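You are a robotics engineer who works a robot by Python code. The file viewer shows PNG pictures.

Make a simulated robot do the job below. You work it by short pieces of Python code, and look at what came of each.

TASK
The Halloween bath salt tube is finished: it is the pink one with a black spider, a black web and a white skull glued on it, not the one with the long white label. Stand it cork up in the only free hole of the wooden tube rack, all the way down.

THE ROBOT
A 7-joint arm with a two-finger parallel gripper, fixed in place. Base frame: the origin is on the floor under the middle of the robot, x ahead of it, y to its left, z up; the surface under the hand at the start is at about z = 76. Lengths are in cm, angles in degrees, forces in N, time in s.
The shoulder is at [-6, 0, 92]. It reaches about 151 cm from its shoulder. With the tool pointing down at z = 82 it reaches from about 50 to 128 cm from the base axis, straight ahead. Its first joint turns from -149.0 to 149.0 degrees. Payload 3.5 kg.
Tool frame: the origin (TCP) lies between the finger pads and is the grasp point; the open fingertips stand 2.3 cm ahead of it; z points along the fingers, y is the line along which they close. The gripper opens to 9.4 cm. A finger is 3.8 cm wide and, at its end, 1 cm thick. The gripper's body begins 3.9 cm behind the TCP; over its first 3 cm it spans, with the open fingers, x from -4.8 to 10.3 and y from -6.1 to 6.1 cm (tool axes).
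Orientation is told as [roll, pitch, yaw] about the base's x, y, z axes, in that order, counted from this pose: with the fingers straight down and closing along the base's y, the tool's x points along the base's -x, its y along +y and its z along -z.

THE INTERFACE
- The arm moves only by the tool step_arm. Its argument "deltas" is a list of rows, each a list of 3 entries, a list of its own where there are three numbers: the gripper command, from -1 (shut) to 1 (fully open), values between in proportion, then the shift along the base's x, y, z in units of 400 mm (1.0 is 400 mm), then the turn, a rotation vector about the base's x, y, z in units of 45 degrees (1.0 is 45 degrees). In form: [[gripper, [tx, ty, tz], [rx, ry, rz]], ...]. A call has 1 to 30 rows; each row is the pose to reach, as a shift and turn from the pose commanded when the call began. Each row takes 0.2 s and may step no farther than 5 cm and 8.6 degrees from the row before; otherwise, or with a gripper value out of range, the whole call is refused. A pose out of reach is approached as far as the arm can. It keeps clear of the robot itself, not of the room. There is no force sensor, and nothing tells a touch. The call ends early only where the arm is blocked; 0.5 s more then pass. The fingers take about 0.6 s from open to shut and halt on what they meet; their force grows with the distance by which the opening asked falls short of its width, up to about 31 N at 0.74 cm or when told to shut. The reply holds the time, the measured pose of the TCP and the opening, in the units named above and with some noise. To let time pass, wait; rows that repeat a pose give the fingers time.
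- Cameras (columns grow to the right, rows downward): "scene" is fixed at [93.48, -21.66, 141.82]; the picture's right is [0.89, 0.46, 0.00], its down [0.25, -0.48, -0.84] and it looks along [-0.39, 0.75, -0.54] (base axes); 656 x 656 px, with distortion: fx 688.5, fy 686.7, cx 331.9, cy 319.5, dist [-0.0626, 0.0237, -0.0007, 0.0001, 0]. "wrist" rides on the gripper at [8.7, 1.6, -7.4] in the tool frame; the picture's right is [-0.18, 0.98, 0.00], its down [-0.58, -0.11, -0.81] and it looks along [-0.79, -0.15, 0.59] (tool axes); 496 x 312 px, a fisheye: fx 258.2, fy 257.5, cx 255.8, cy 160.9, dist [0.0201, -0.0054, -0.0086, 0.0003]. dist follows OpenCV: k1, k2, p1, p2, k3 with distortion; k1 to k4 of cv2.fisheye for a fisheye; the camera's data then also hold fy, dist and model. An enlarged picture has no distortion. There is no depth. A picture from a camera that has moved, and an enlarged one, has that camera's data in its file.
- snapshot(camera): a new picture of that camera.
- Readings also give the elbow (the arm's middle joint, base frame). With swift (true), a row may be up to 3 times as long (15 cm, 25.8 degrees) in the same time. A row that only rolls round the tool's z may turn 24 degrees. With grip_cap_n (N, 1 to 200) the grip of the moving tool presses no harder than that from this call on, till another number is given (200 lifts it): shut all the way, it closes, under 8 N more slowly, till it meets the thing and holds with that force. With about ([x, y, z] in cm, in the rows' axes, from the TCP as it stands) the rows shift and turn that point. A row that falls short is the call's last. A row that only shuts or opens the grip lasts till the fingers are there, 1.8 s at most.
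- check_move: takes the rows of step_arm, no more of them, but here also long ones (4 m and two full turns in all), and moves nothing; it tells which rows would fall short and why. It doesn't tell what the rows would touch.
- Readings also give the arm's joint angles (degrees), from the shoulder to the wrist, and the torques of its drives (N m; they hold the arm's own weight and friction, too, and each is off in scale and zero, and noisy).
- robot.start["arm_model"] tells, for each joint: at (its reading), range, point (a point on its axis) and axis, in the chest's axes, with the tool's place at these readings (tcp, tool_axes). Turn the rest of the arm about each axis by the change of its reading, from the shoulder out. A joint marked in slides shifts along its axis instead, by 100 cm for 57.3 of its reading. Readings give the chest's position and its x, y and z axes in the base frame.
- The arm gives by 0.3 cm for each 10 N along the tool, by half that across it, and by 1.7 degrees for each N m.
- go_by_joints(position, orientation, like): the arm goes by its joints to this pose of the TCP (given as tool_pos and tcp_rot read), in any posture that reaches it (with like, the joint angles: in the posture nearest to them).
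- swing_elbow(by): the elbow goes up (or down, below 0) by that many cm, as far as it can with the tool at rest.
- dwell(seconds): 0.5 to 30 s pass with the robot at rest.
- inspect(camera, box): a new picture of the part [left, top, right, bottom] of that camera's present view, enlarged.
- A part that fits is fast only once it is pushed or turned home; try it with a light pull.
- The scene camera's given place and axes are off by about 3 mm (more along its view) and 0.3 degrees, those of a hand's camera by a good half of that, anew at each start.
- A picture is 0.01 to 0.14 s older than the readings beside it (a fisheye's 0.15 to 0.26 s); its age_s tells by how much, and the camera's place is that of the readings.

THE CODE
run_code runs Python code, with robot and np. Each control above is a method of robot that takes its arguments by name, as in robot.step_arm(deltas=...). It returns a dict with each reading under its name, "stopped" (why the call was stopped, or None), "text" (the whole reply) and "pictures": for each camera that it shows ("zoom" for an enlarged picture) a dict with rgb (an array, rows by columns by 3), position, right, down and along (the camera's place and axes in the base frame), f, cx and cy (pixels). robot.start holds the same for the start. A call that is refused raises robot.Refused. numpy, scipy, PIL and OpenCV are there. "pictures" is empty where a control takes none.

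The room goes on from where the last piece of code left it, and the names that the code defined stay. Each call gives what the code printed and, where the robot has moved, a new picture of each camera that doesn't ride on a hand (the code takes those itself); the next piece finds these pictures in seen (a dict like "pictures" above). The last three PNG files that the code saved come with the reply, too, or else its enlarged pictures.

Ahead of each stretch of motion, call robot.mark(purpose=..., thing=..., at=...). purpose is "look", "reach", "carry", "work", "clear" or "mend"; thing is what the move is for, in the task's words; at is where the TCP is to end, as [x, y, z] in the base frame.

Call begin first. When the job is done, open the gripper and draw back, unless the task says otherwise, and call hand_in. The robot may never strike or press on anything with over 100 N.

Request:
begin()

```text
The code runs in /workdir/runs/start0.
time_s: 0.0
tool_pos: [64.38, 46.34, 104.55]
tcp_rot: [-0.2, 0.0, -0.1]
opening: 9.42
joint angles: [-33.3, 109.5, 9.8, 10.4, 0.0, -109.5, 33.3]
joint torques: [-0.04, 29.06, 10.88, 11.29, 0.23, -0.65, 0.22]
elbow: [56.52, 41.18, 118.23]
chest position: [-5.98, 0.14, 91.8]
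chest axes: [[1.0, 0.0004, 0.0003], [-0.0004, 1.0, -0.001], [-0.0003, 0.001, 1.0]]
at 0 s; pictures: scene
```

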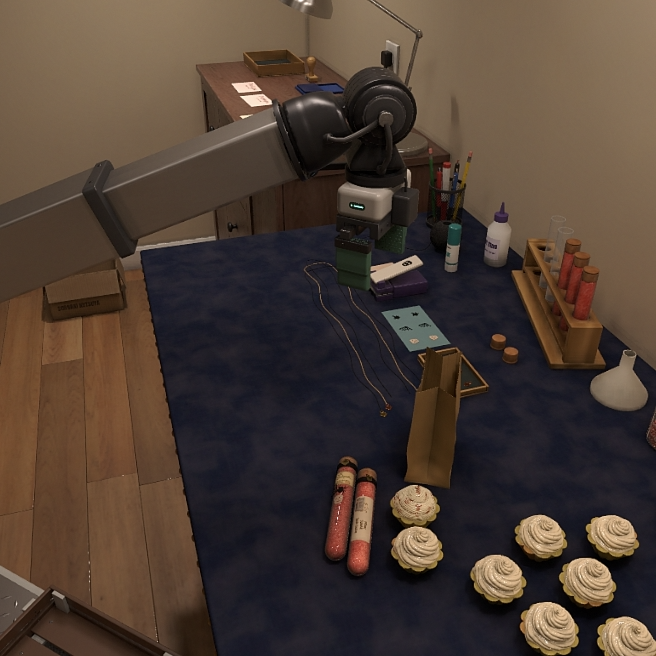

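```python
from PIL import Image
print(robot.start.keys())
print(robot.start['arm_model'])
r=robot.inspect(camera='scene',box=[290,440,430,590]); z1=r['pictures']['zoom']; Image.fromarray(z1['rgb']).save('z1.png')
print({k:v for k,v in z1.items() if k!='rgb'}, z1['rgb'].shape)
r=robot.inspect(camera='scene',box=[480,200,650,380]); z2=r['pictures']['zoom']; Image.fromarray(z2['rgb']).save('z2.png')
r=robot.snapshot(camera='wrist'); w=r['pictures']['wrist']; Image.fromarray(w['rgb']).resize((992,624)).save('w.png')
print({k:v for k,v in w.items() if k!='rgb'})
print(r['text'])
```

```text
dict_keys(['stopped', 'text', 'time_s', 'tool_pos', 'tcp_rot', 'opening', 'joint angles', 'joint torques', 'elbow', 'chest position', 'chest axes', 'pictures', 'arm_model'])
{'at': [-33.31, 109.51, 9.79, 10.45, 0.0, -109.51, 33.29], 'range': [[-147.0, 147.0], [38.0, 138.0], [0.0, 23.0], [0.0, 23.0], [-164.0, 164.0], [-115.0, 115.0], [-172.0, 172.0]], 'point': [[0.02, -0.08, -12.91], [0.02, -0.09, 0.09], [46.58, 30.48, 19.85], [62.52, 40.95, 26.61], [62.52, 40.95, 26.61], [70.39, 46.12, 29.95], [70.39, 46.13, 23.45]], 'axis': [[-0.0003, 0.001, -1.0], [0.5492, -0.8357, -0.001], [0.7878, 0.5173, 0.3343], [0.7878, 0.5173, 0.3343], [0.7878, 0.5173, 0.3343], [0.5492, -0.8357, -0.0009], [-0.0002, 0.001, -1.0]], 'slides': [False, False, True, True, False, False, False], 'tcp': [70.39, 46.14, 12.75], 'tool_axes': [[-1.0, -0.0004, 0.0002], [-0.0004, 1.0, 0.001], [-0.0002, 0.001, -1.0]]}
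{'position': array([ 93.48, -21.66, 141.82]), 'right': array([0.8881, 0.4596, 0.    ]), 'down': array([ 0.2486, -0.4803, -0.8411]), 'along': array([-0.3866,  0.747 , -0.5408]), 'f': 2947.3, 'cx': 206.3, 'cy': -518.5, 'age_s': 0.039} (656, 656, 3)
{'position': array([ 55.62,  48.07, 112.16]), 'right': array([ 0.1836,  0.983 , -0.0017]), 'down': array([ 0.5819, -0.1073,  0.8061]), 'along': array([ 0.7922, -0.149 , -0.5917]), 'f': 258.2, 'cx': 255.8, 'cy': 160.9, 'fy': 257.5, 'dist': array([ 0.0201, -0.0054, -0.0086,  0.0003]), 'model': 'fisheye', 'age_s': 0.211}
taken
at 0 s; pictures: z1.png, z2.png, w.png
```

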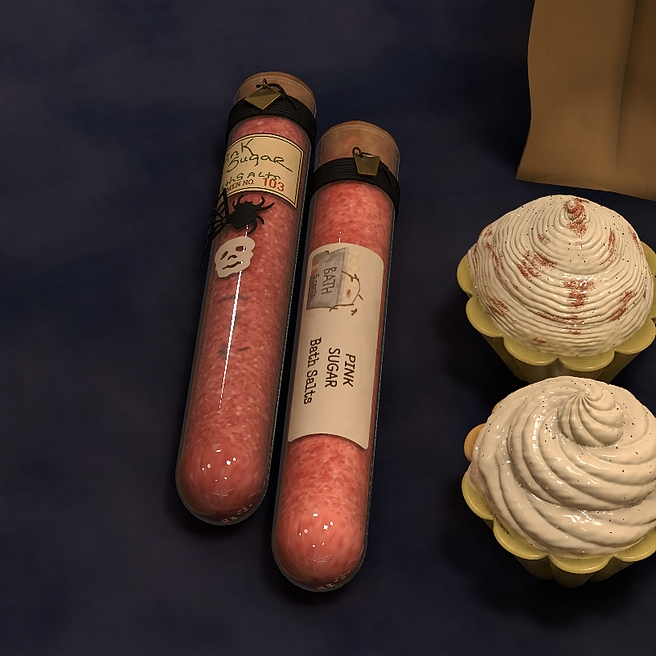

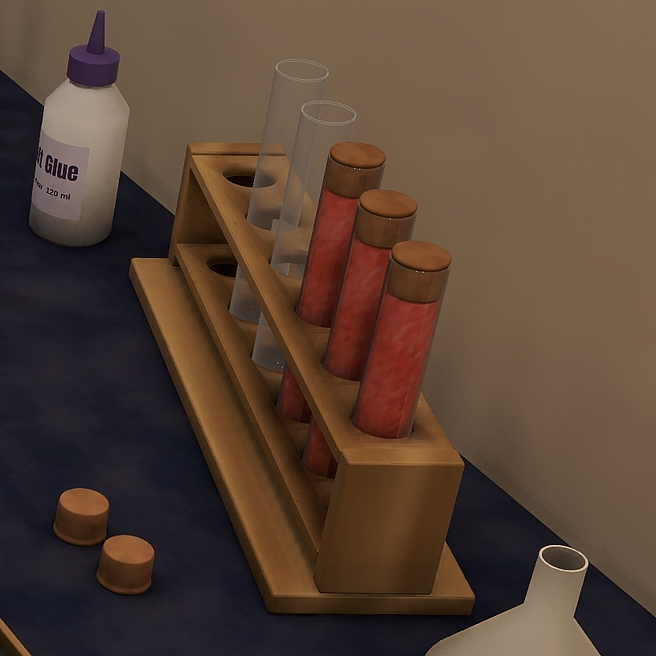

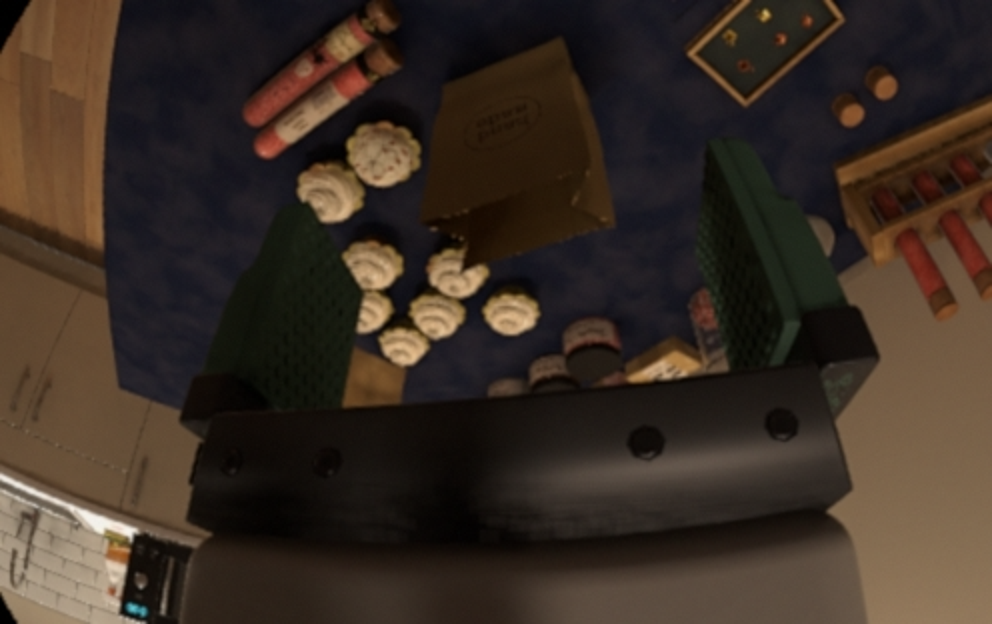

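```python
import cv2
from scipy.spatial.transform import Rotation as Rot
np.set_printoptions(precision=2,suppress=True)
def ray(p,u,v):
    f=p['f']; fy=p.get('fy',f)
    K=np.array([[f,0,p['cx']],[0,fy,p['cy']],[0,0,1.]])
    if p.get('model')=='fisheye':
        xd,yd=(u-p['cx'])/f,(v-p['cy'])/fy; td=np.hypot(xd,yd); t=td; k=p['dist']
        for _ in range(30):
            t=td/(1+k[0]*t**2+k[1]*t**4+k[2]*t**6+k[3]*t**8)
        c=np.array([np.sin(t)*xd/td,np.sin(t)*yd/td,np.cos(t)])
    elif 'dist' in p:
        q=cv2.undistortPoints(np.array([[[u,v]]],float),K,np.array(p['dist'],float))[0,0]; c=np.array([q[0],q[1],1])
    else: c=np.array([(u-p['cx'])/f,(v-p['cy'])/fy,1])
    d=c[0]*np.array(p['right'])+c[1]*np.array(p['down'])+c[2]*np.array(p['along'])
    return np.array(p['position'],float),d/np.linalg.norm(d)
def atz(p,u,v,z):
    o,d=ray(p,u,v); return o+d*(z-o[2])/d[2]
def proj(p,X):
    X=np.atleast_2d(X)-np.array(p['position']); c=np.stack([X@p['right'],X@p['down'],X@p['along']],1)
    f=p['f']; fy=p.get('fy',f)
    if p.get('model')=='fisheye':
        rr=np.hypot(c[:,0],c[:,1]); t=np.arctan2(rr,c[:,2]); k=p['dist']; td=t*(1+k[0]*t**2+k[1]*t**4+k[2]*t**6+k[3]*t**8)
        x,y=c[:,0]/rr*td,c[:,1]/rr*td
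    else:
        x,y=c[:,0]/c[:,2],c[:,1]/c[:,2]
        if 'dist' in p:
            k1,k2,p1,p2,k3=p['dist']; r2=x*x+y*y; s=1+k1*r2+k2*r2**2+k3*r2**3
            x,y=x*s+2*p1*x*y+p2*(r2+2*x*x), y*s+p1*(r2+2*y*y)+2*p2*x*y
    return np.stack([x*f+p['cx'],y*fy+p['cy']],1)
def tri(*obs):
    A=np.zeros((3,3));b=np.zeros(3);R=[ray(*o) for o in obs]
    for o,d in R:
        M=np.eye(3)-np.outer(d,d);A+=M;b+=M@o
    X=np.linalg.solve(A,b)
    return X,[round(float(np.linalg.norm(np.cross(X-o,d))),2) for o,d in R]
S=robot.start['pictures']['scene']; print({k:v for k,v in S.items() if k!='rgb'})
w0=w
def zoom(cam,box,name):
    p=robot.inspect(camera=cam,box=box)['pictures']['zoom']; Image.fromarray(p['rgb']).save(name); return p
wz1=zoom('wrist',[110,0,220,90],'a.png')
wz2=zoom('wrist',[390,0,496,170],'b.png')
z3=zoom('scene',[500,205,610,315],'c.png')
print(wz1['rgb'].shape,wz2['rgb'].shape)
print(tri((z2,82,503),(w0,882/2,84/2)))
print(tri((z2,127,549),(w0,850/2,111/2)))
for n,u,v in [('spider tube cork',275,85),('spider tube bottom',222,490),('other cork',358,135),('other bottom',320,555)]:
    print(n,atz(z1,u,v,77.5))
```

```text
{'position': array([ 93.48, -21.66, 141.82]), 'right': array([0.89, 0.46, 0.  ]), 'down': array([ 0.25, -0.48, -0.84]), 'along': array([-0.39,  0.75, -0.54]), 'f': 688.5, 'cx': 331.9, 'cy': 319.5, 'fy': 686.7, 'dist': array([-0.06,  0.02, -0.  ,  0.  ,  0.  ]), 'model': 'radial', 'age_s': 0.039}
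(496, 496, 3) (496, 496, 3)
(array([74.84, 74.81, 77.68]), [0.21, 0.21])
(array([77.64, 72.22, 77.62]), [0.2, 0.2])
spider tube cork [65.07 37.82 77.5 ]
spider tube bottom [70.44 23.76 77.5 ]
other cork [68.21 37.08 77.5 ]
other bottom [73.6  23.12 77.5 ]
at 0 s; pictures: a.png, b.png, c.png
```

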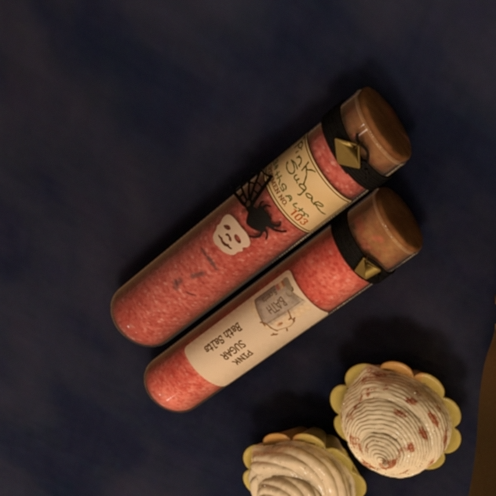

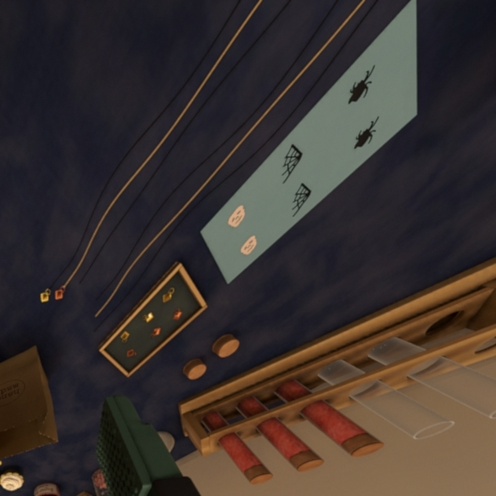

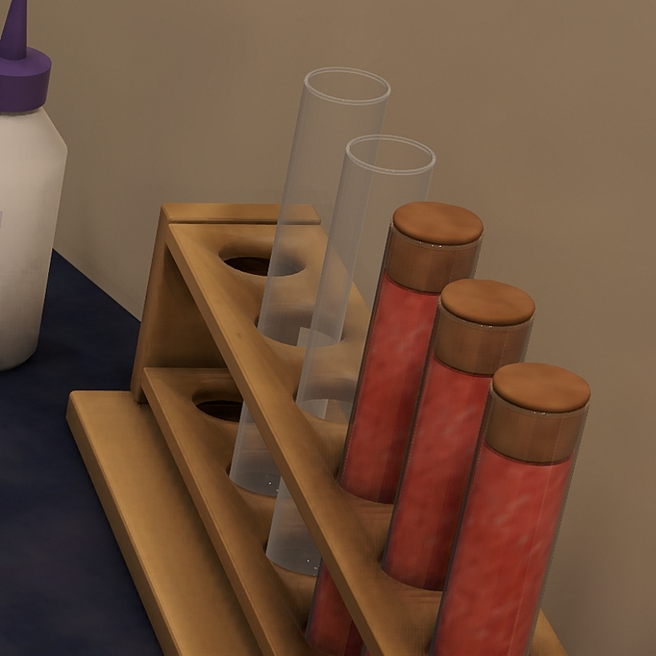

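```python
for p in (wz1,wz2,z3): print({k:v for k,v in p.items() if k!='rgb'})
print('skull',tri((z1,234,256),(wz1,231,235)))
print('spider',tri((z1,247,213),(wz1,260,219)))
print('charm',tri((z1,263,97),(wz1,347,154)))
print('charm2',tri((z1,367,164),(wz1,368,268)))
wz3=zoom('wrist',[440,20,496,110],'a.png')
z4=zoom('scene',[320,450,390,520],'b.png')
z5=zoom('scene',[315,515,385,585],'c.png')
print({k:v for k,v in wz3.items() if k!='rgb'})
```

```text
{'position': array([ 55.62,  48.07, 112.16]), 'right': array([ 0.18,  0.98, -0.  ]), 'down': array([ 0.58, -0.11,  0.81]), 'along': array([ 0.79, -0.15, -0.59]), 'f': 829.8, 'cx': 614.3, 'cy': 705.7, 'age_s': 0.211}
{'position': array([ 55.62,  48.07, 112.16]), 'right': array([ 0.18,  0.98, -0.  ]), 'down': array([ 0.58, -0.11,  0.81]), 'along': array([ 0.79, -0.15, -0.59]), 'f': 226.0, 'cx': 11.1, 'cy': 484.5, 'age_s': 0.211}
{'position': array([ 93.48, -21.66, 141.82]), 'right': array([0.89, 0.46, 0.  ]), 'down': array([ 0.25, -0.48, -0.84]), 'along': array([-0.39,  0.75, -0.54]), 'f': 4015.6, 'cx': -984.1, 'cy': 679.1, 'age_s': 0.039}
skull (array([67.6 , 30.5 , 78.38]), [0.21, 0.21])
spider (array([67.23, 31.99, 78.53]), [0.18, 0.18])
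charm (array([65.69, 36.25, 78.69]), [0.24, 0.24])
charm2 (array([69.59, 35.28, 78.64]), [0.27, 0.27])
{'position': array([ 55.62,  48.07, 112.16]), 'right': array([ 0.18,  0.98, -0.  ]), 'down': array([ 0.58, -0.11,  0.81]), 'along': array([ 0.79, -0.15, -0.59]), 'f': 682.7, 'cx': -594.4, 'cy': 650.7, 'age_s': 0.211}
at 0 s; pictures: a.png, b.png, c.png
```

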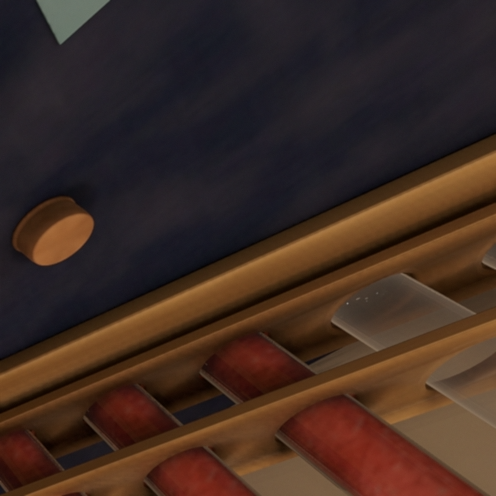

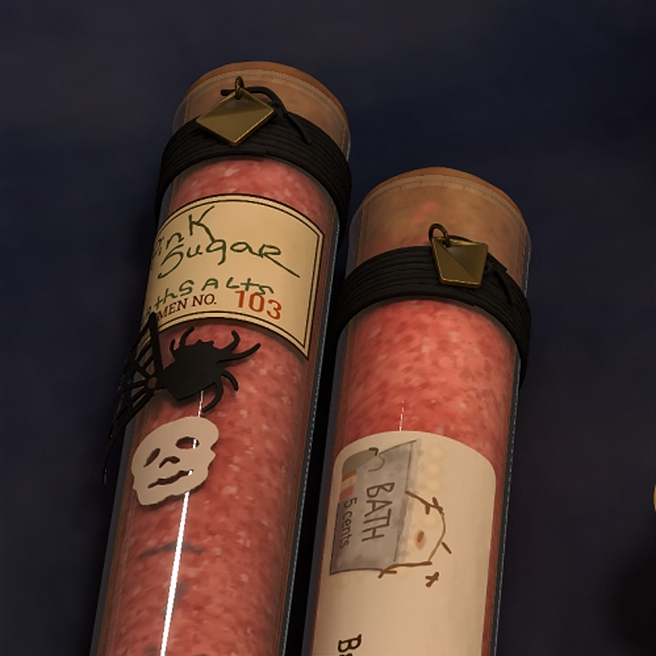

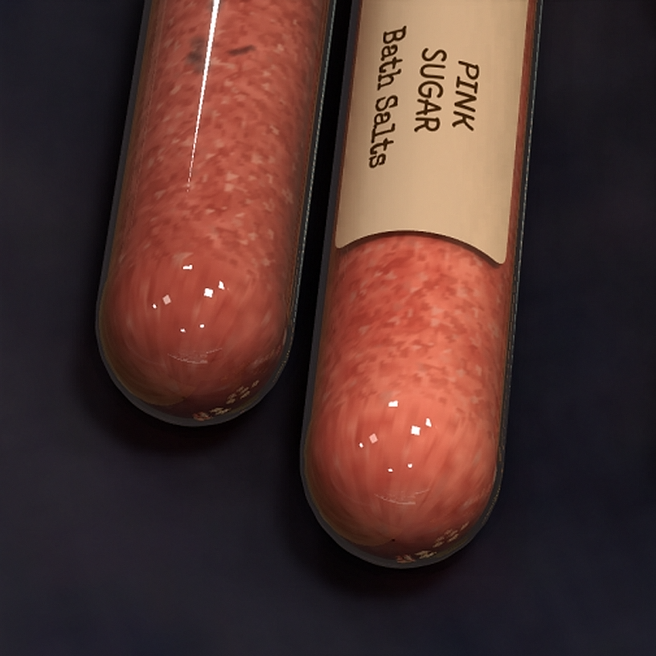

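```python
print('cork1',tri((z3,541,385),(wz2,260,479)))
print('cork2',tri((z3,487,300),(wz2,309,465)))
print('cork3',tri((z3,437,221),(wz2,369,450)))
print('glass4',tri((z3,390,154),(wz2,433,431)))
for n,u,v in [('base near-left bottom',268,612),('base near-right bottom',472,614)]:
    print(n,atz(z2,u,v,75.9))
for zz in (84,84.5,85,85.5): print(zz,'hole',atz(z3,262,259,zz),'tube1 hole',atz(z2,383,424,zz))
for zz in (92,92.5,93):
    print(zz,[atz(z3,u,v,zz) for u,v in [(541,385),(487,300),(437,221),(390,154),(347,86)]])
z6=zoom('scene',[410,130,540,290],'a.png')
z7=zoom('scene',[360,330,520,500],'b.png')
z8=zoom('scene',[515,230,575,290],'c.png')
```

```text
cork1 (array([86.53, 77.49, 92.52]), [0.32, 0.32])
cork2 (array([84.4 , 81.78, 92.47]), [0.3, 0.3])
cork3 (array([82.27, 86.1 , 92.55]), [0.4, 0.4])
glass4 (array([80.19, 90.1 , 92.45]), [0.38, 0.38])
base near-left bottom [83.99 72.52 75.9 ]
base near-right bottom [92.06 76.53 75.9 ]
84 hole [75.98 98.35 84.  ] tube1 hole [86.58 77.04 84.  ]
84.5 hole [76.14 97.32 84.5 ] tube1 hole [86.64 76.19 84.5 ]
85 hole [76.29 96.28 85.  ] tube1 hole [86.7  75.34 85.  ]
85.5 hole [76.44 95.24 85.5 ] tube1 hole [86.76 74.48 85.5 ]
92 [array([86.46, 77.81, 92.  ]), array([84.33, 82.08, 92.  ]), array([82.21, 86.35, 92.  ]), array([80.16, 90.17, 92.  ]), array([78.06, 94.38, 92.  ])]
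92.5 [array([86.53, 76.81, 92.5 ]), array([84.42, 81.03, 92.5 ]), array([82.32, 85.27, 92.5 ]), array([80.29, 89.05, 92.5 ]), array([78.22, 93.22, 92.5 ])]
93 [array([86.6 , 75.81, 93.  ]), array([84.52, 79.99, 93.  ]), array([82.43, 84.18, 93.  ]), array([80.42, 87.93, 93.  ]), array([78.37, 92.05, 93.  ])]
at 0 s; pictures: a.png, b.png, c.png
```

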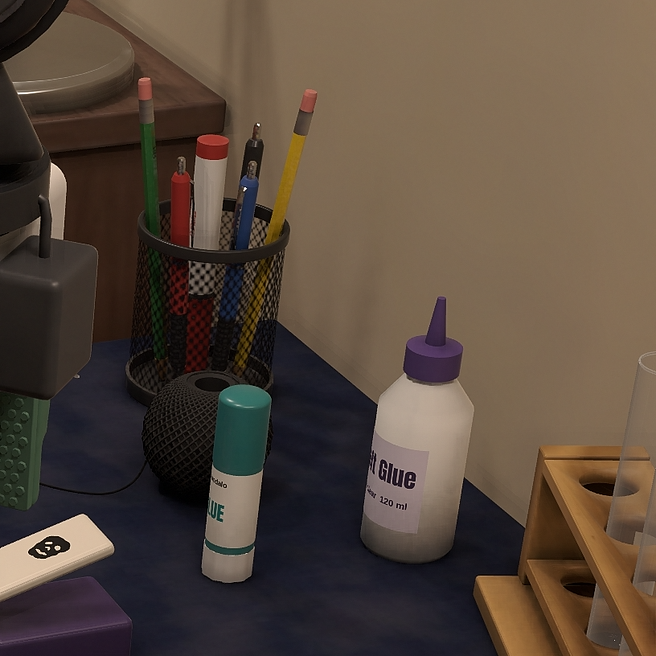

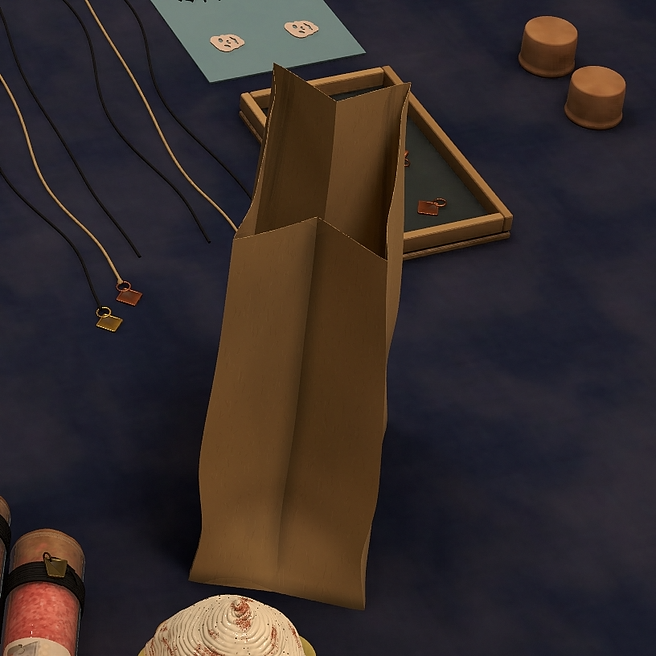

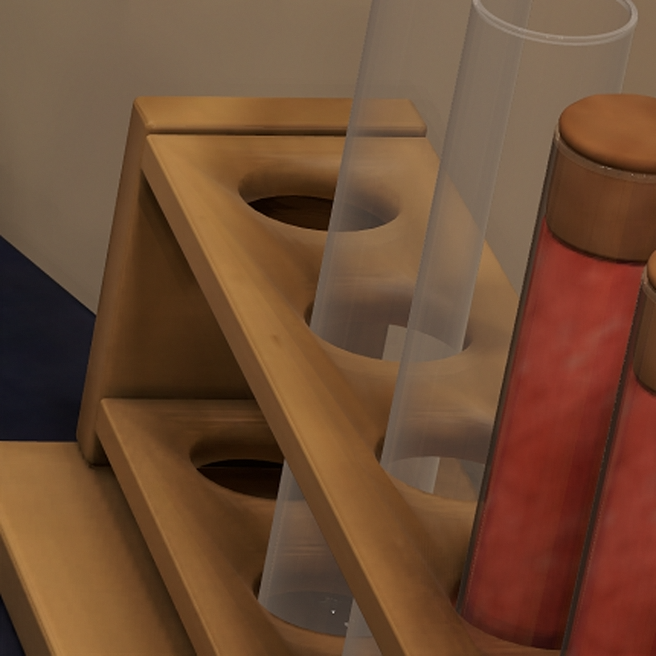

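```python
def height(p,base,u,v):
    o,d=ray(p,u,v); t=((base[:2]-o[:2])@d[:2])/(d[:2]@d[:2]); return (o+t*d)
T=75.9
for n,b,t in [('glue stick',(227,570),(245,396)),('glue bottle',(407,537),(442,298)),('twine ball',(205,475),(211,383)),('pencil cup',(200,385),(215,228))]:
    B=atz(z6,*b,T); print(n,B,height(z6,B,*t))
print('purple box',atz(z6,131,624,78.5),atz(z6,93,577,78.5), 'white',atz(z6,110,545,80))
print('table far corner',atz(z6,280,322,T),atz(z6,525,530,T))
print('bag base',atz(z7,190,580,T),atz(z7,365,610,T))
print('bag top',tri((z7,234,238),(w0,421/2,222/2)),tri((z7,275,64),(w0,614/2,226/2)))
print('cupcakes',tri((S,415,497),(w0,385/2,160/2)),tri((S,418,540),(w0,330/2,198/2)))
print('table edge',atz(S,141,252,T),atz(S,218,650,T))
# tube silhouettes -> axis fit
from scipy.optimize import least_squares
def raydist(p,u,v,A,a):
    o,d=ray(p,u,v); n=np.cross(d,a); n/=np.linalg.norm(n); return abs((A-o)@n)
def ptdist(p,u,v,A):
    o,d=ray(p,u,v); return np.linalg.norm(np.cross(A-o,d))
def fit(sides,ends,x0):
    def res(x):
        A=x[:3]; a=np.array([np.cos(x[3]),np.sin(x[3]),0]); r=x[4]
        return [raydist(*s,A,a)-r for s in sides]+[ptdist(*e,A)-r for e in ends]
    s=least_squares(res,x0); print(s.x[:3],np.degrees(s.x[3]),s.x[4],np.round(s.fun,2)); return s.x
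t1=fit([(z5,143,5),(z5,101,280),(z5,336,5),(z5,298,310),(z4,92,650),(z4,290,650),(z4,179,108),(z4,351,130)],[(z5,190,427),(z5,120,392),(z5,265,400)],[70.4,23.8,77.2,1.94,1.25]) if 0 else None
Image.fromarray(wz1['rgb']).resize((992,992),Image.BICUBIC).save('a.png')
```

```text
glue stick [58.89 97.04 75.9 ] [58.87 97.03 85.3 ]
glue bottle [ 65.81 104.54  75.9 ] [ 65.83 104.55  88.83]
twine ball [ 54.41 106.48  75.9 ] [ 54.26 106.43  81.16]
pencil cup [ 50.4  117.01  75.9 ] [ 50.39 117.01  85.18]
purple box [58.05 85.38 78.5 ] [54.85 88.79 78.5 ] white [55.33 89.47 80.  ]
table far corner [ 51.62 127.48  75.9 ] [ 70.92 108.04  75.9 ]
bag base [72.63 39.12 75.9 ] [78.36 40.56 75.9 ]
bag top (array([73.39, 39.37, 91.01]), [0.34, 0.34]) (array([72.29, 48.69, 92.7 ]), [1.88, 1.88])
cupcakes (array([76.19, 34.04, 79.71]), [0.33, 0.33]) (array([78.81, 28.1 , 79.73]), [0.22, 0.22])
table edge [-1.38 74.3  75.9 ] [64.8   8.44 75.9 ]
at 0 s; pictures: a.png
```

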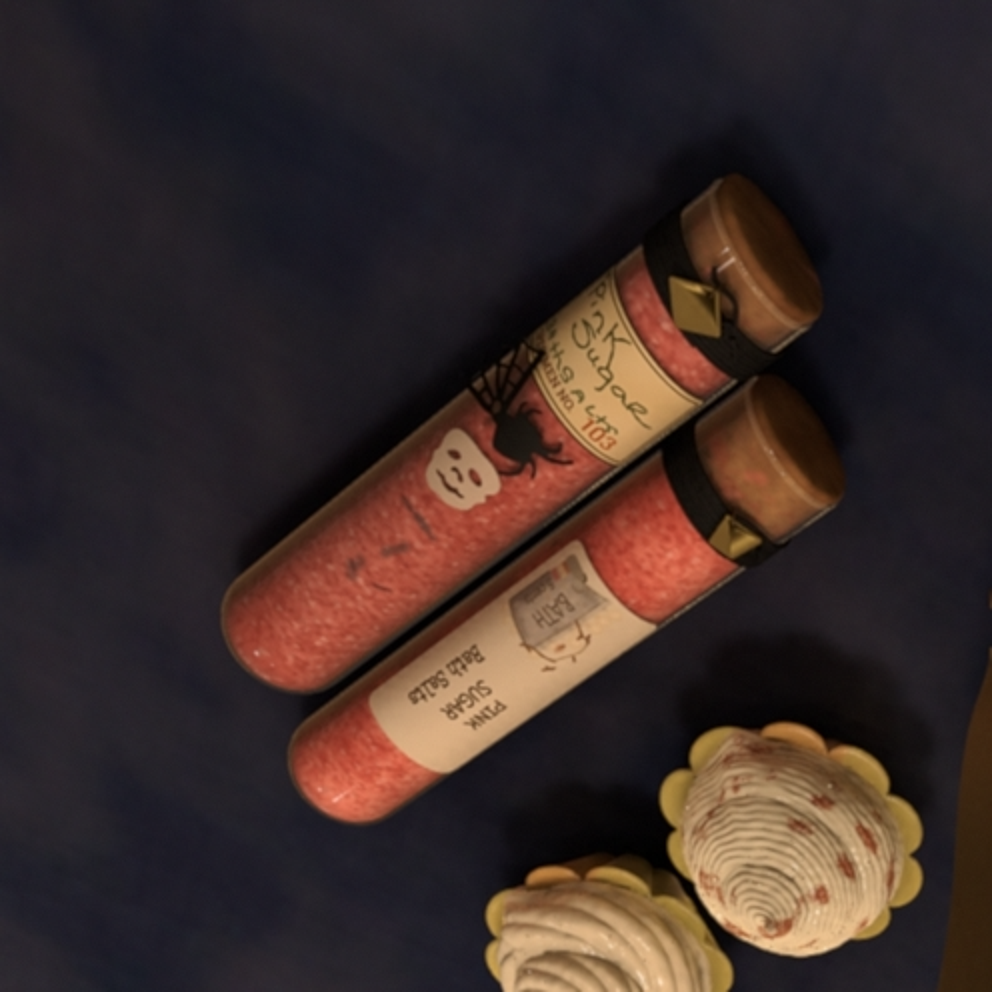

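```python
def W(u,v): return (wz1,(u+.5)/2-.5,(v+.5)/2-.5)
# sphere centres of the round ends
print('bottom centre spider',tri((z5,196,328),W(291,624)))
print('bottom centre other',tri((z5,403,467),W(355,758)))
print('cork face spider',atz(*W(771,246),77.2),'other',atz(*W(799,439),77.2))
for zz in (77.0,77.2,77.4):
    print(zz,'scene',atz(z5,196,328,zz),atz(z5,403,467,zz),atz(z4,264,142,zz),atz(z4,441,248,zz))
    print(zz,'wrist',atz(*W(291,624),zz),atz(*W(355,758),zz),atz(*W(771,246),zz),atz(*W(799,439),zz))
print(z5['f'], 197/z5['f']*((np.array([70.4,23.8,77.2])-z5['position'])@z5['along']))
am=robot.start['arm_model']
def fk(q):
    R=np.eye(3);t=np.zeros(3);pts=[]
    for i in range(7):
        ax=np.array(am['axis'][i]);ax=ax/np.linalg.norm(ax);p=np.array(am['point'][i]);dq=q[i]-am['at'][i]
        pts.append(R@p+t)
        if am['slides'][i]: Ri=np.eye(3);ti=ax*dq*100/57.3
        else: Ri=Rot.from_rotvec(ax*np.radians(dq)).as_matrix();ti=p-Ri@p
        t=R@ti+t;R=R@Ri
    c=np.array([-5.98,0.14,91.8])
    return R@np.array(am['tcp'])+t+c, R@np.array(am['tool_axes']).T, np.array(pts)+c
print(fk(am['at']))
z9=zoom('scene',[310,40,450,300],'a.png')
```

```text
bottom centre spider (array([70.31, 24.45, 77.11]), [0.18, 0.18])
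bottom centre other (array([73.47, 23.84, 77.04]), [0.19, 0.19])
cork face spider [65.67 37.65 77.2 ] other [68.88 36.87 77.2 ]
77.0 scene [70.12 24.43 77.  ] [73.3  23.76 77.  ] [65.33 37.37 77.  ] [68.42 36.67 77.  ]
77.0 wrist [70.51 24.46 77.  ] [73.67 23.9  77.  ] [65.73 37.59 77.  ] [68.96 36.8  77.  ]
77.2 scene [70.19 24.29 77.2 ] [73.36 23.62 77.2 ] [65.42 37.19 77.2 ] [68.5  36.49 77.2 ]
77.2 wrist [70.42 24.59 77.2 ] [73.56 24.04 77.2 ] [65.67 37.65 77.2 ] [68.88 36.87 77.2 ]
77.4 scene [70.26 24.15 77.4 ] [73.42 23.48 77.4 ] [65.51 37.01 77.4 ] [68.58 36.31 77.4 ]
77.4 wrist [70.34 24.73 77.4 ] [73.46 24.18 77.4 ] [65.61 37.71 77.4 ] [68.8  36.93 77.4 ]
6283.6 2.4400161162390988
(array([ 64.41,  46.28, 104.55]), array([[-1., -0., -0.],
       [-0.,  1.,  0.],
       [ 0.,  0., -1.]]), array([[ -5.96,   0.06,  78.89],
       [ -5.96,   0.05,  91.89],
       [ 40.6 ,  30.62, 111.65],
       [ 56.54,  41.09, 118.41],
       [ 56.54,  41.09, 118.41],
       [ 64.41,  46.26, 121.75],
       [ 64.41,  46.27, 115.25]]))
at 0 s; pictures: a.png
```

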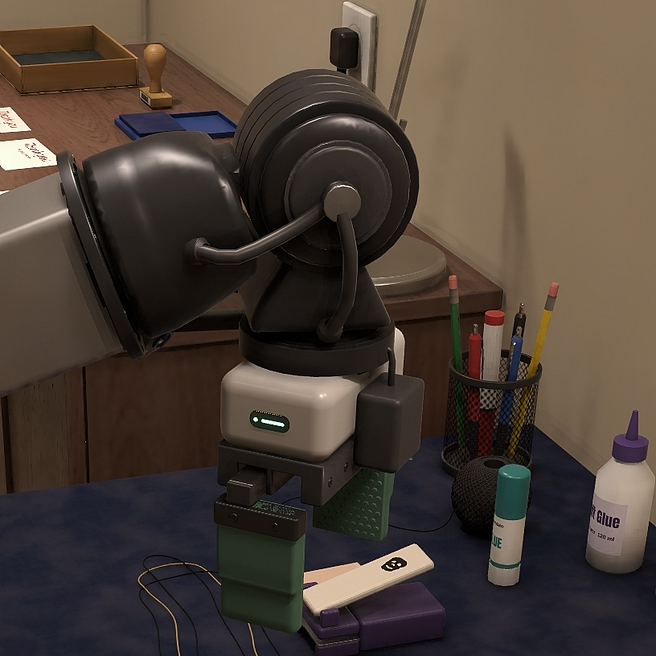

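```python
R0=np.diag([-1.,1,-1])
def Rtool(rpy): return Rot.from_euler('xyz',rpy,degrees=True).as_matrix()@R0
def rpy_of(R): return Rot.from_matrix(R@R0.T).as_euler('xyz',degrees=True)
def G(wd): return float(np.clip(2*wd/9.4-1,-1,1))
cmd={'p':np.array([64.39,46.32,104.55]),'R':Rtool([0,0,0]),'g':1.0}
def rows_of(poses):
    return [[float(g),((np.array(p)-cmd['p'])/40).tolist(),(Rot.from_matrix(R@cmd['R'].T).as_rotvec(degrees=True)/45).tolist()] for p,R,g in poses]
def show(r): print({k:r[k] for k in ('stopped','time_s','tool_pos','tcp_rot','opening','joint angles','joint torques')})
def run(poses,**kw):
    r=robot.step_arm(deltas=rows_of(poses),**kw)
    cmd['p'],cmd['R'],cmd['g']=np.array(poses[-1][0],float),poses[-1][1],poses[-1][2]
    show(r); print('cmd',cmd['p'],rpy_of(cmd['R'])); return r
def ss(t): t=np.clip(t,0,1); return t*t*(3-2*t)
def slerp(Ra,Rb,t): return Rot.from_rotvec(t*Rot.from_matrix(Rb@Ra.T).as_rotvec()).as_matrix()@Ra
def line(p,R,g,n,frm=None):
    p0,Ra,g0=frm if frm else (cmd['p'],cmd['R'],cmd['g'])
    return [(p0+(np.array(p)-p0)*ss(i/n),slerp(Ra,R,ss(i/n)),g0+(g-g0)*ss(i/n)) for i in range(1,n+1)]
def steps(poses):
    P=[(cmd['p'],cmd['R'],0)]+list(poses)
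    return max(np.linalg.norm(b[0]-a[0]) for a,b in zip(P,P[1:])),max(np.degrees(Rot.from_matrix(b[1]@a[1].T).magnitude()) for a,b in zip(P,P[1:]))
Rg=Rtool([0,0,-70]); print(Rg)
pt=np.array([65.35,38.1,82.5]); n=16
poses=[(cmd['p']+(pt-cmd['p'])*np.array([ss(i/13),ss(i/13),ss(i/n)]),slerp(cmd['R'],Rg,ss(i/13)),1+(G(4.4)-1)*ss(i/10)) for i in range(1,n+1)]
print(steps(poses)); print(robot.check_move(deltas=rows_of(poses))['text'])
robot.mark(purpose='reach',thing='Halloween bath salt tube',at=pt.tolist())
r=run(poses)
w1=robot.snapshot(camera='wrist')['pictures']['wrist']; Image.fromarray(w1['rgb']).resize((992,624),Image.BICUBIC).save('a.png')
print({k:v for k,v in w1.items() if k!='rgb'})
s1=zoom('scene',[290,380,420,510],'b.png')
```

```text
[[-0.34  0.94  0.  ]
 [ 0.94  0.34  0.  ]
 [ 0.    0.   -1.  ]]
(np.float64(2.257111879666444), np.float64(8.060992262175693))
every row is in reach
{'stopped': None, 'time_s': 4.3, 'tool_pos': [65.26, 38.0, 82.62], 'tcp_rot': [0.0, 0.0, -69.7], 'opening': 4.41, 'joint angles': [-28.0, 95.6, 7.5, 8.1, 0.1, -95.6, 97.8], 'joint torques': [0.14, 28.05, 1.21, 4.06, 0.23, -0.72, 0.19]}
cmd [65.35 38.1  82.5 ] [  0.   0. -70.]
{'position': array([63.68, 46.91, 90.09]), 'right': array([ 0.99,  0.17, -0.  ]), 'down': array([ 0.1 , -0.58,  0.81]), 'along': array([ 0.13, -0.8 , -0.59]), 'f': 258.2, 'cx': 255.8, 'cy': 160.9, 'fy': 257.5, 'dist': array([ 0.02, -0.01, -0.01,  0.  ]), 'model': 'fisheye', 'age_s': 0.184}
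at 4 s; pictures: scene, a.png, b.png
```

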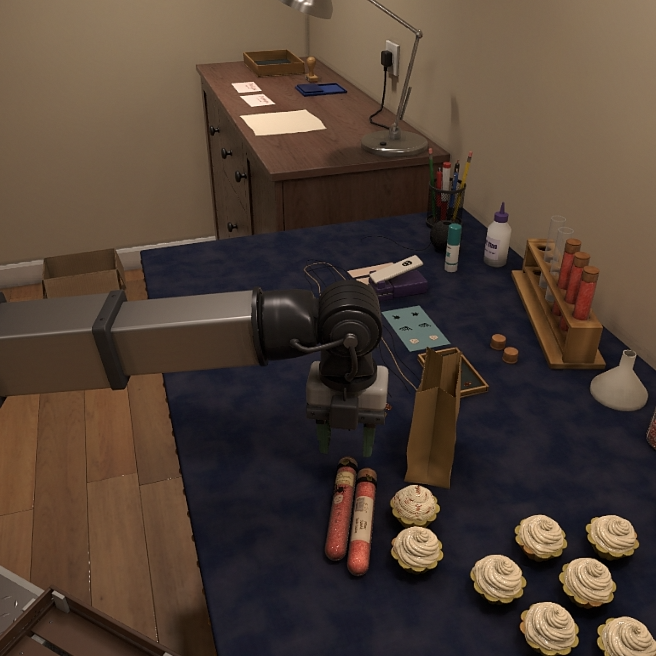

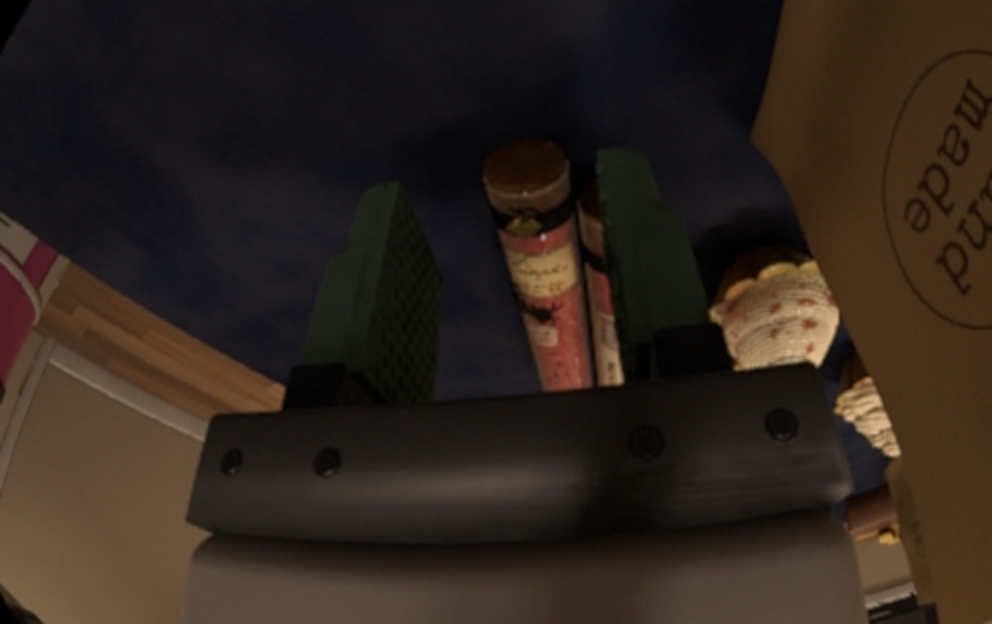

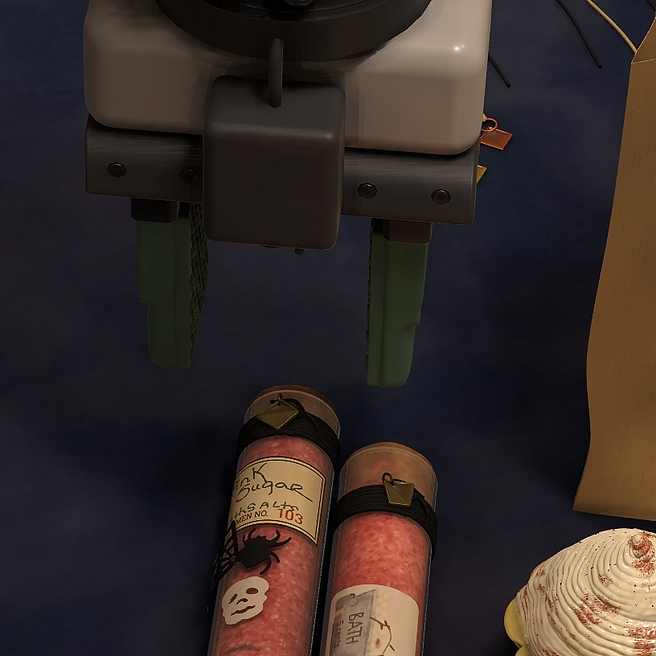

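```python
from PIL import ImageDraw
def overlay(p,curves,name,sc=1):
    im=Image.fromarray(p['rgb']); im=im.resize((im.width*sc,im.height*sc),Image.BICUBIC)
    im=Image.fromarray((255*(np.asarray(im)/255.)**0.65).astype(np.uint8)); d=ImageDraw.Draw(im)
    for C,col in curves:
        q=(proj(p,C)+.5)*sc-.5; d.line([tuple(x) for x in q],fill=col,width=1)
    im.save(name)
def circle(c,ax,r):
    ax=np.array(ax,float);ax/=np.linalg.norm(ax);u=np.cross(ax,[0.3,0.2,0.9]);u/=np.linalg.norm(u);v=np.cross(ax,u)
    t=np.linspace(0,2*np.pi,60)[:,None]; return np.array(c)+r*(np.cos(t)*u+np.sin(t)*v)
def fingers(p,R,op):
    out=[]
    for s in (-1,1):
        L=np.array([[1.9,s*op/2,-2],[1.9,s*op/2,2.3],[-1.9,s*op/2,2.3],[-1.9,s*op/2,-2]]); out.append((np.array(p)+L@R.T,'cyan'))
        L=np.array([[1.9,s*op/2,2.3],[1.9,s*(op/2+1),2.3],[-1.9,s*(op/2+1),2.3],[-1.9,s*op/2,2.3]]); out.append((np.array(p)+L@R.T,'cyan'))
    return out
def tube(c,b,r=1.22,col='yellow',view=None):
    c=np.array(c,float);b=np.array(b,float);a=(c-b)/np.linalg.norm(c-b)
    out=[(circle(c,a,r),col)]
    if view is not None:
        v=b-view['position']; n=np.cross(v,a);n/=np.linalg.norm(n)
        out+=[(np.linspace(c+s*r*n,b+s*r*n,20),col) for s in(-1,1)]+[(circle(b,v,r),col)]
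    return out
wz=zoom('wrist',[170,40,350,210],'a.png'); s2=zoom('scene',[310,425,390,505],'b.png')
rd=robot.snapshot(camera='wrist'); show(rd)
tp=np.array(rd['tool_pos']);tR=Rtool(rd['tcp_rot'])
A=([65.55,37.55,77.1],[70.3,24.45,77.1]);B=([68.7,36.8,77.1],[73.47,23.84,77.1])
overlay(wz,fingers(tp,tR,4.41)+tube(*A,view=wz)+tube(*B,col='red',view=wz),'a.png',2)
overlay(s2,fingers(tp,tR,4.41)+tube(*A,view=s2)+tube(*B,col='red',view=s2),'b.png',1)
```

```text
Traceback (most recent call last):
  File "code8", line 25, in <module>
    rd=robot.snapshot(camera='wrist'); show(rd)
                                       ~~~~^^^^
  File "code7", line 8, in show
    def show(r): print({k:r[k] for k in ('stopped','time_s','tool_pos','tcp_rot','opening','joint angles','joint torques')})
                          ~^^^
KeyError: 'time_s'
at 4 s; pictures: a.png, b.png
```

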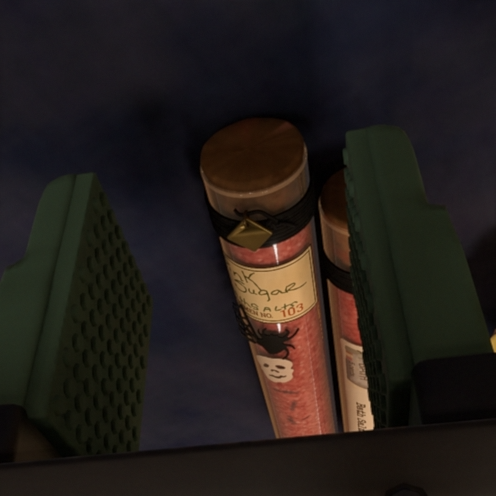

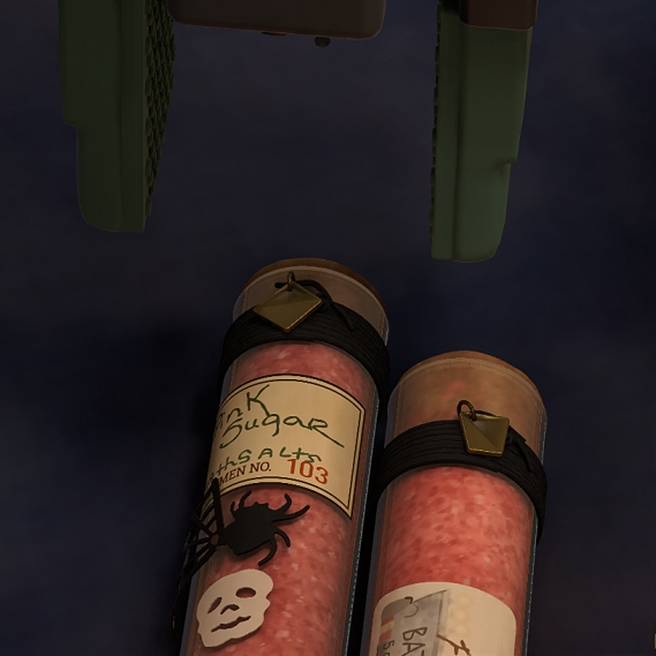

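```python
tp=np.array([65.26,38.0,82.62]);tR=Rtool([0,0,-69.7])
A=([65.55,37.55,77.1],[70.3,24.45,77.1]);B=([68.7,36.8,77.1],[73.47,23.84,77.1])
overlay(wz,fingers(tp,tR,4.41)+tube(*A,view=wz)+tube(*B,col='red',view=wz),'a.png',2)
overlay(s2,fingers(tp,tR,4.41)+tube(*A,view=s2)+tube(*B,col='red',view=s2),'b.png',1)
print(wz['position'],w1['position'])
print('cork face',tri((wz,253,156),W(771,246)))
print('charm',tri((wz,250,234),W(696,308)),tri((wz,250,234),(s2,288,306)))
print('skull',tri((wz,275,369),W(463,470)),tri((wz,275,369),(s2,234,606)))
```

```text
[63.68 46.91 90.09] [63.68 46.91 90.09]
cork face (array([65.65, 37.69, 77.36]), [0.03, 0.03])
charm (array([65.86, 36.41, 78.7 ]), [0.04, 0.04]) (array([65.65, 36.24, 78.59]), [0.21, 0.21])
skull (array([67.72, 30.7 , 78.55]), [0.01, 0.01]) (array([67.61, 30.42, 78.42]), [0.18, 0.18])
at 4 s; pictures: a.png, b.png
```

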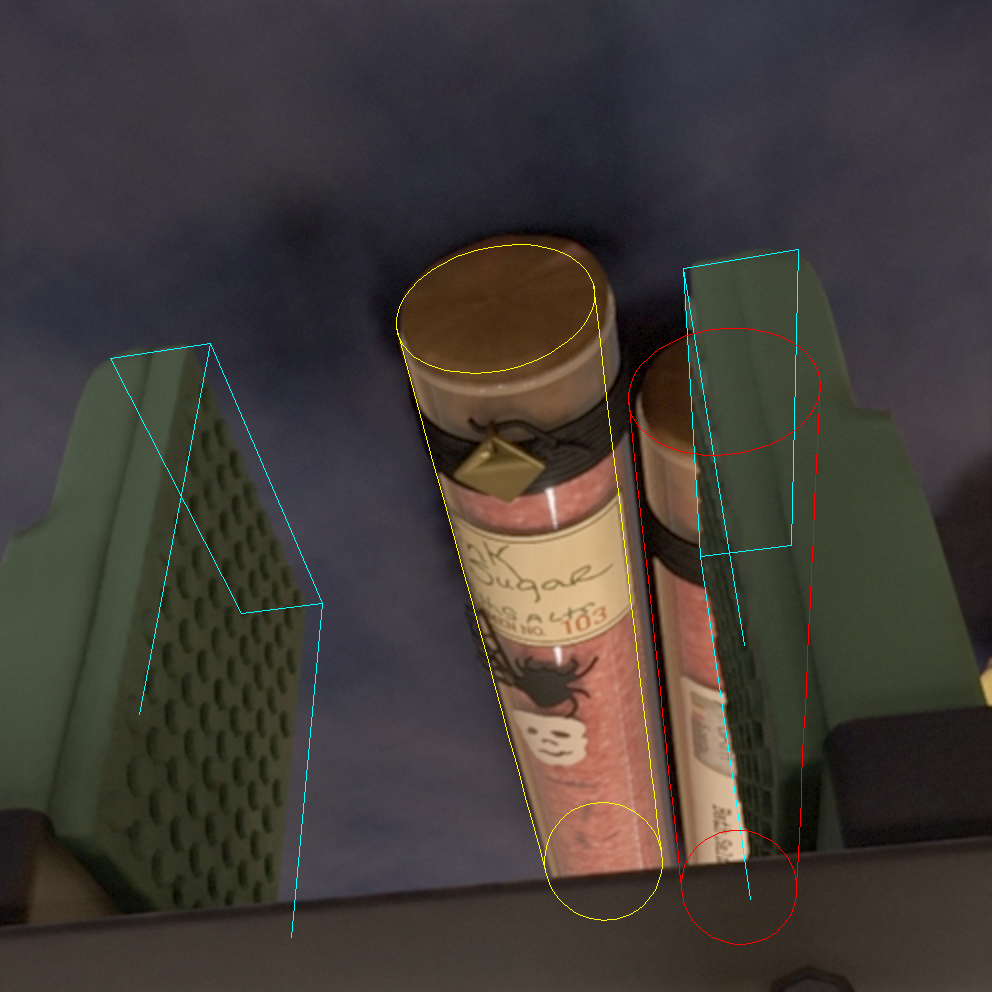

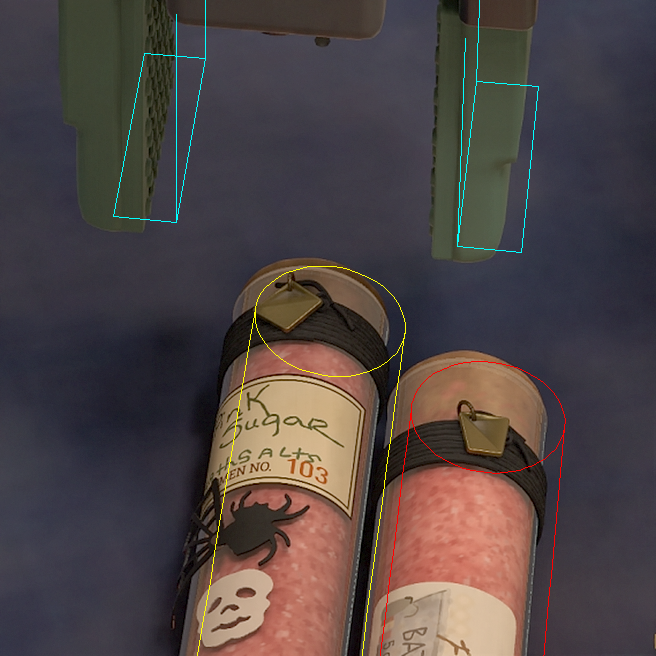

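```python
a=np.array([np.cos(np.radians(110)),np.sin(np.radians(110)),0]); nrm=np.array([a[1],-a[0],0])
C0=np.array([65.68,37.66,77.3])
pg=C0+0.45*a-0.05*nrm; pg[2]=78.6; print(pg)
robot.mark(purpose='reach',thing='Halloween bath salt tube',at=pg.tolist())
r=run(line(pg,Rg,G(3.6),5))
wz=zoom('wrist',[170,40,350,210],'a.png'); s2=zoom('scene',[310,425,390,505],'b.png')
print(wz['position'])
```

```text
[65.48 38.07 78.6 ]
{'stopped': None, 'time_s': 6.0, 'tool_pos': [65.46, 37.86, 78.56], 'tcp_rot': [0.0, -0.1, -69.8], 'opening': 3.6, 'joint angles': [-28.0, 92.8, 7.4, 8.0, -0.2, -92.8, 97.8], 'joint torques': [0.74, 27.71, 0.09, 3.17, 0.07, -0.58, 0.19]}
cmd [65.48 38.07 78.6 ] [  0.   0. -70.]
[63.96 46.76 86.12]
at 6 s; pictures: scene, a.png, b.png
```

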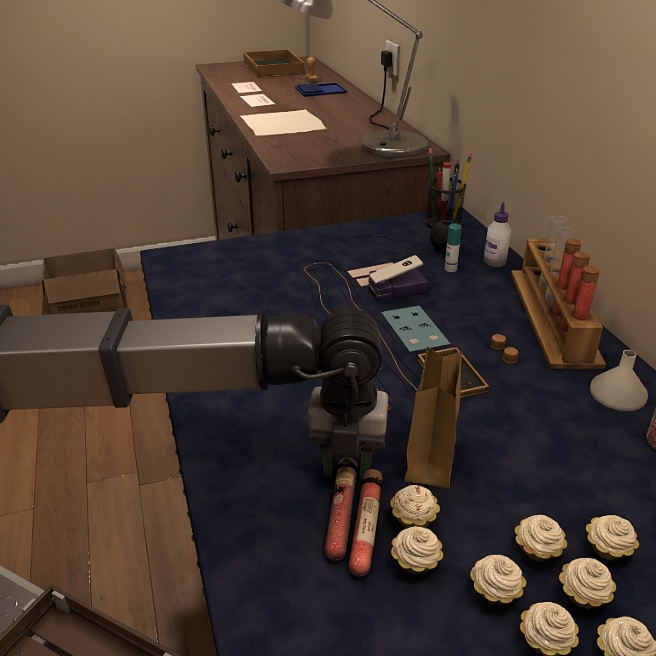

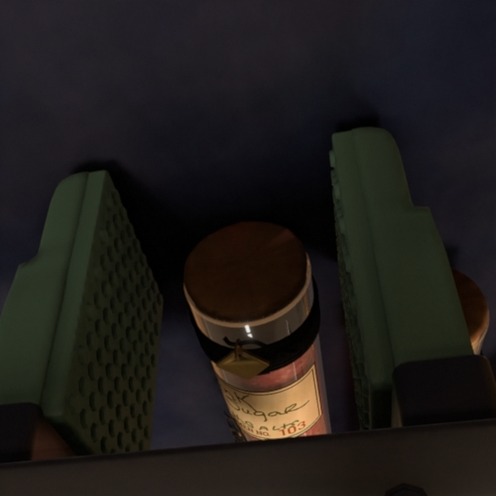

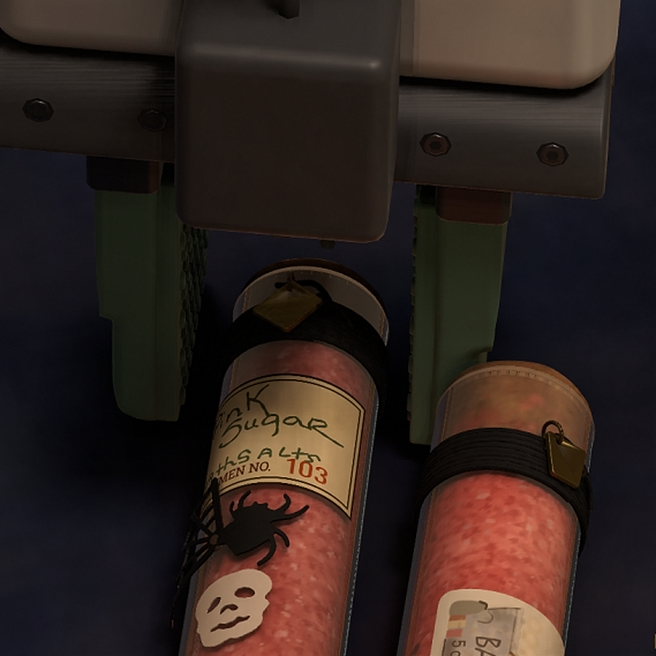

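```python
z1b=zoom('scene',[290,440,430,590],'a.png')
z5b=zoom('scene',[315,515,385,585],'b.png')
z4b=zoom('scene',[320,450,390,520],'c.png')
```

```text
at 6 s; pictures: a.png, b.png, c.png
```

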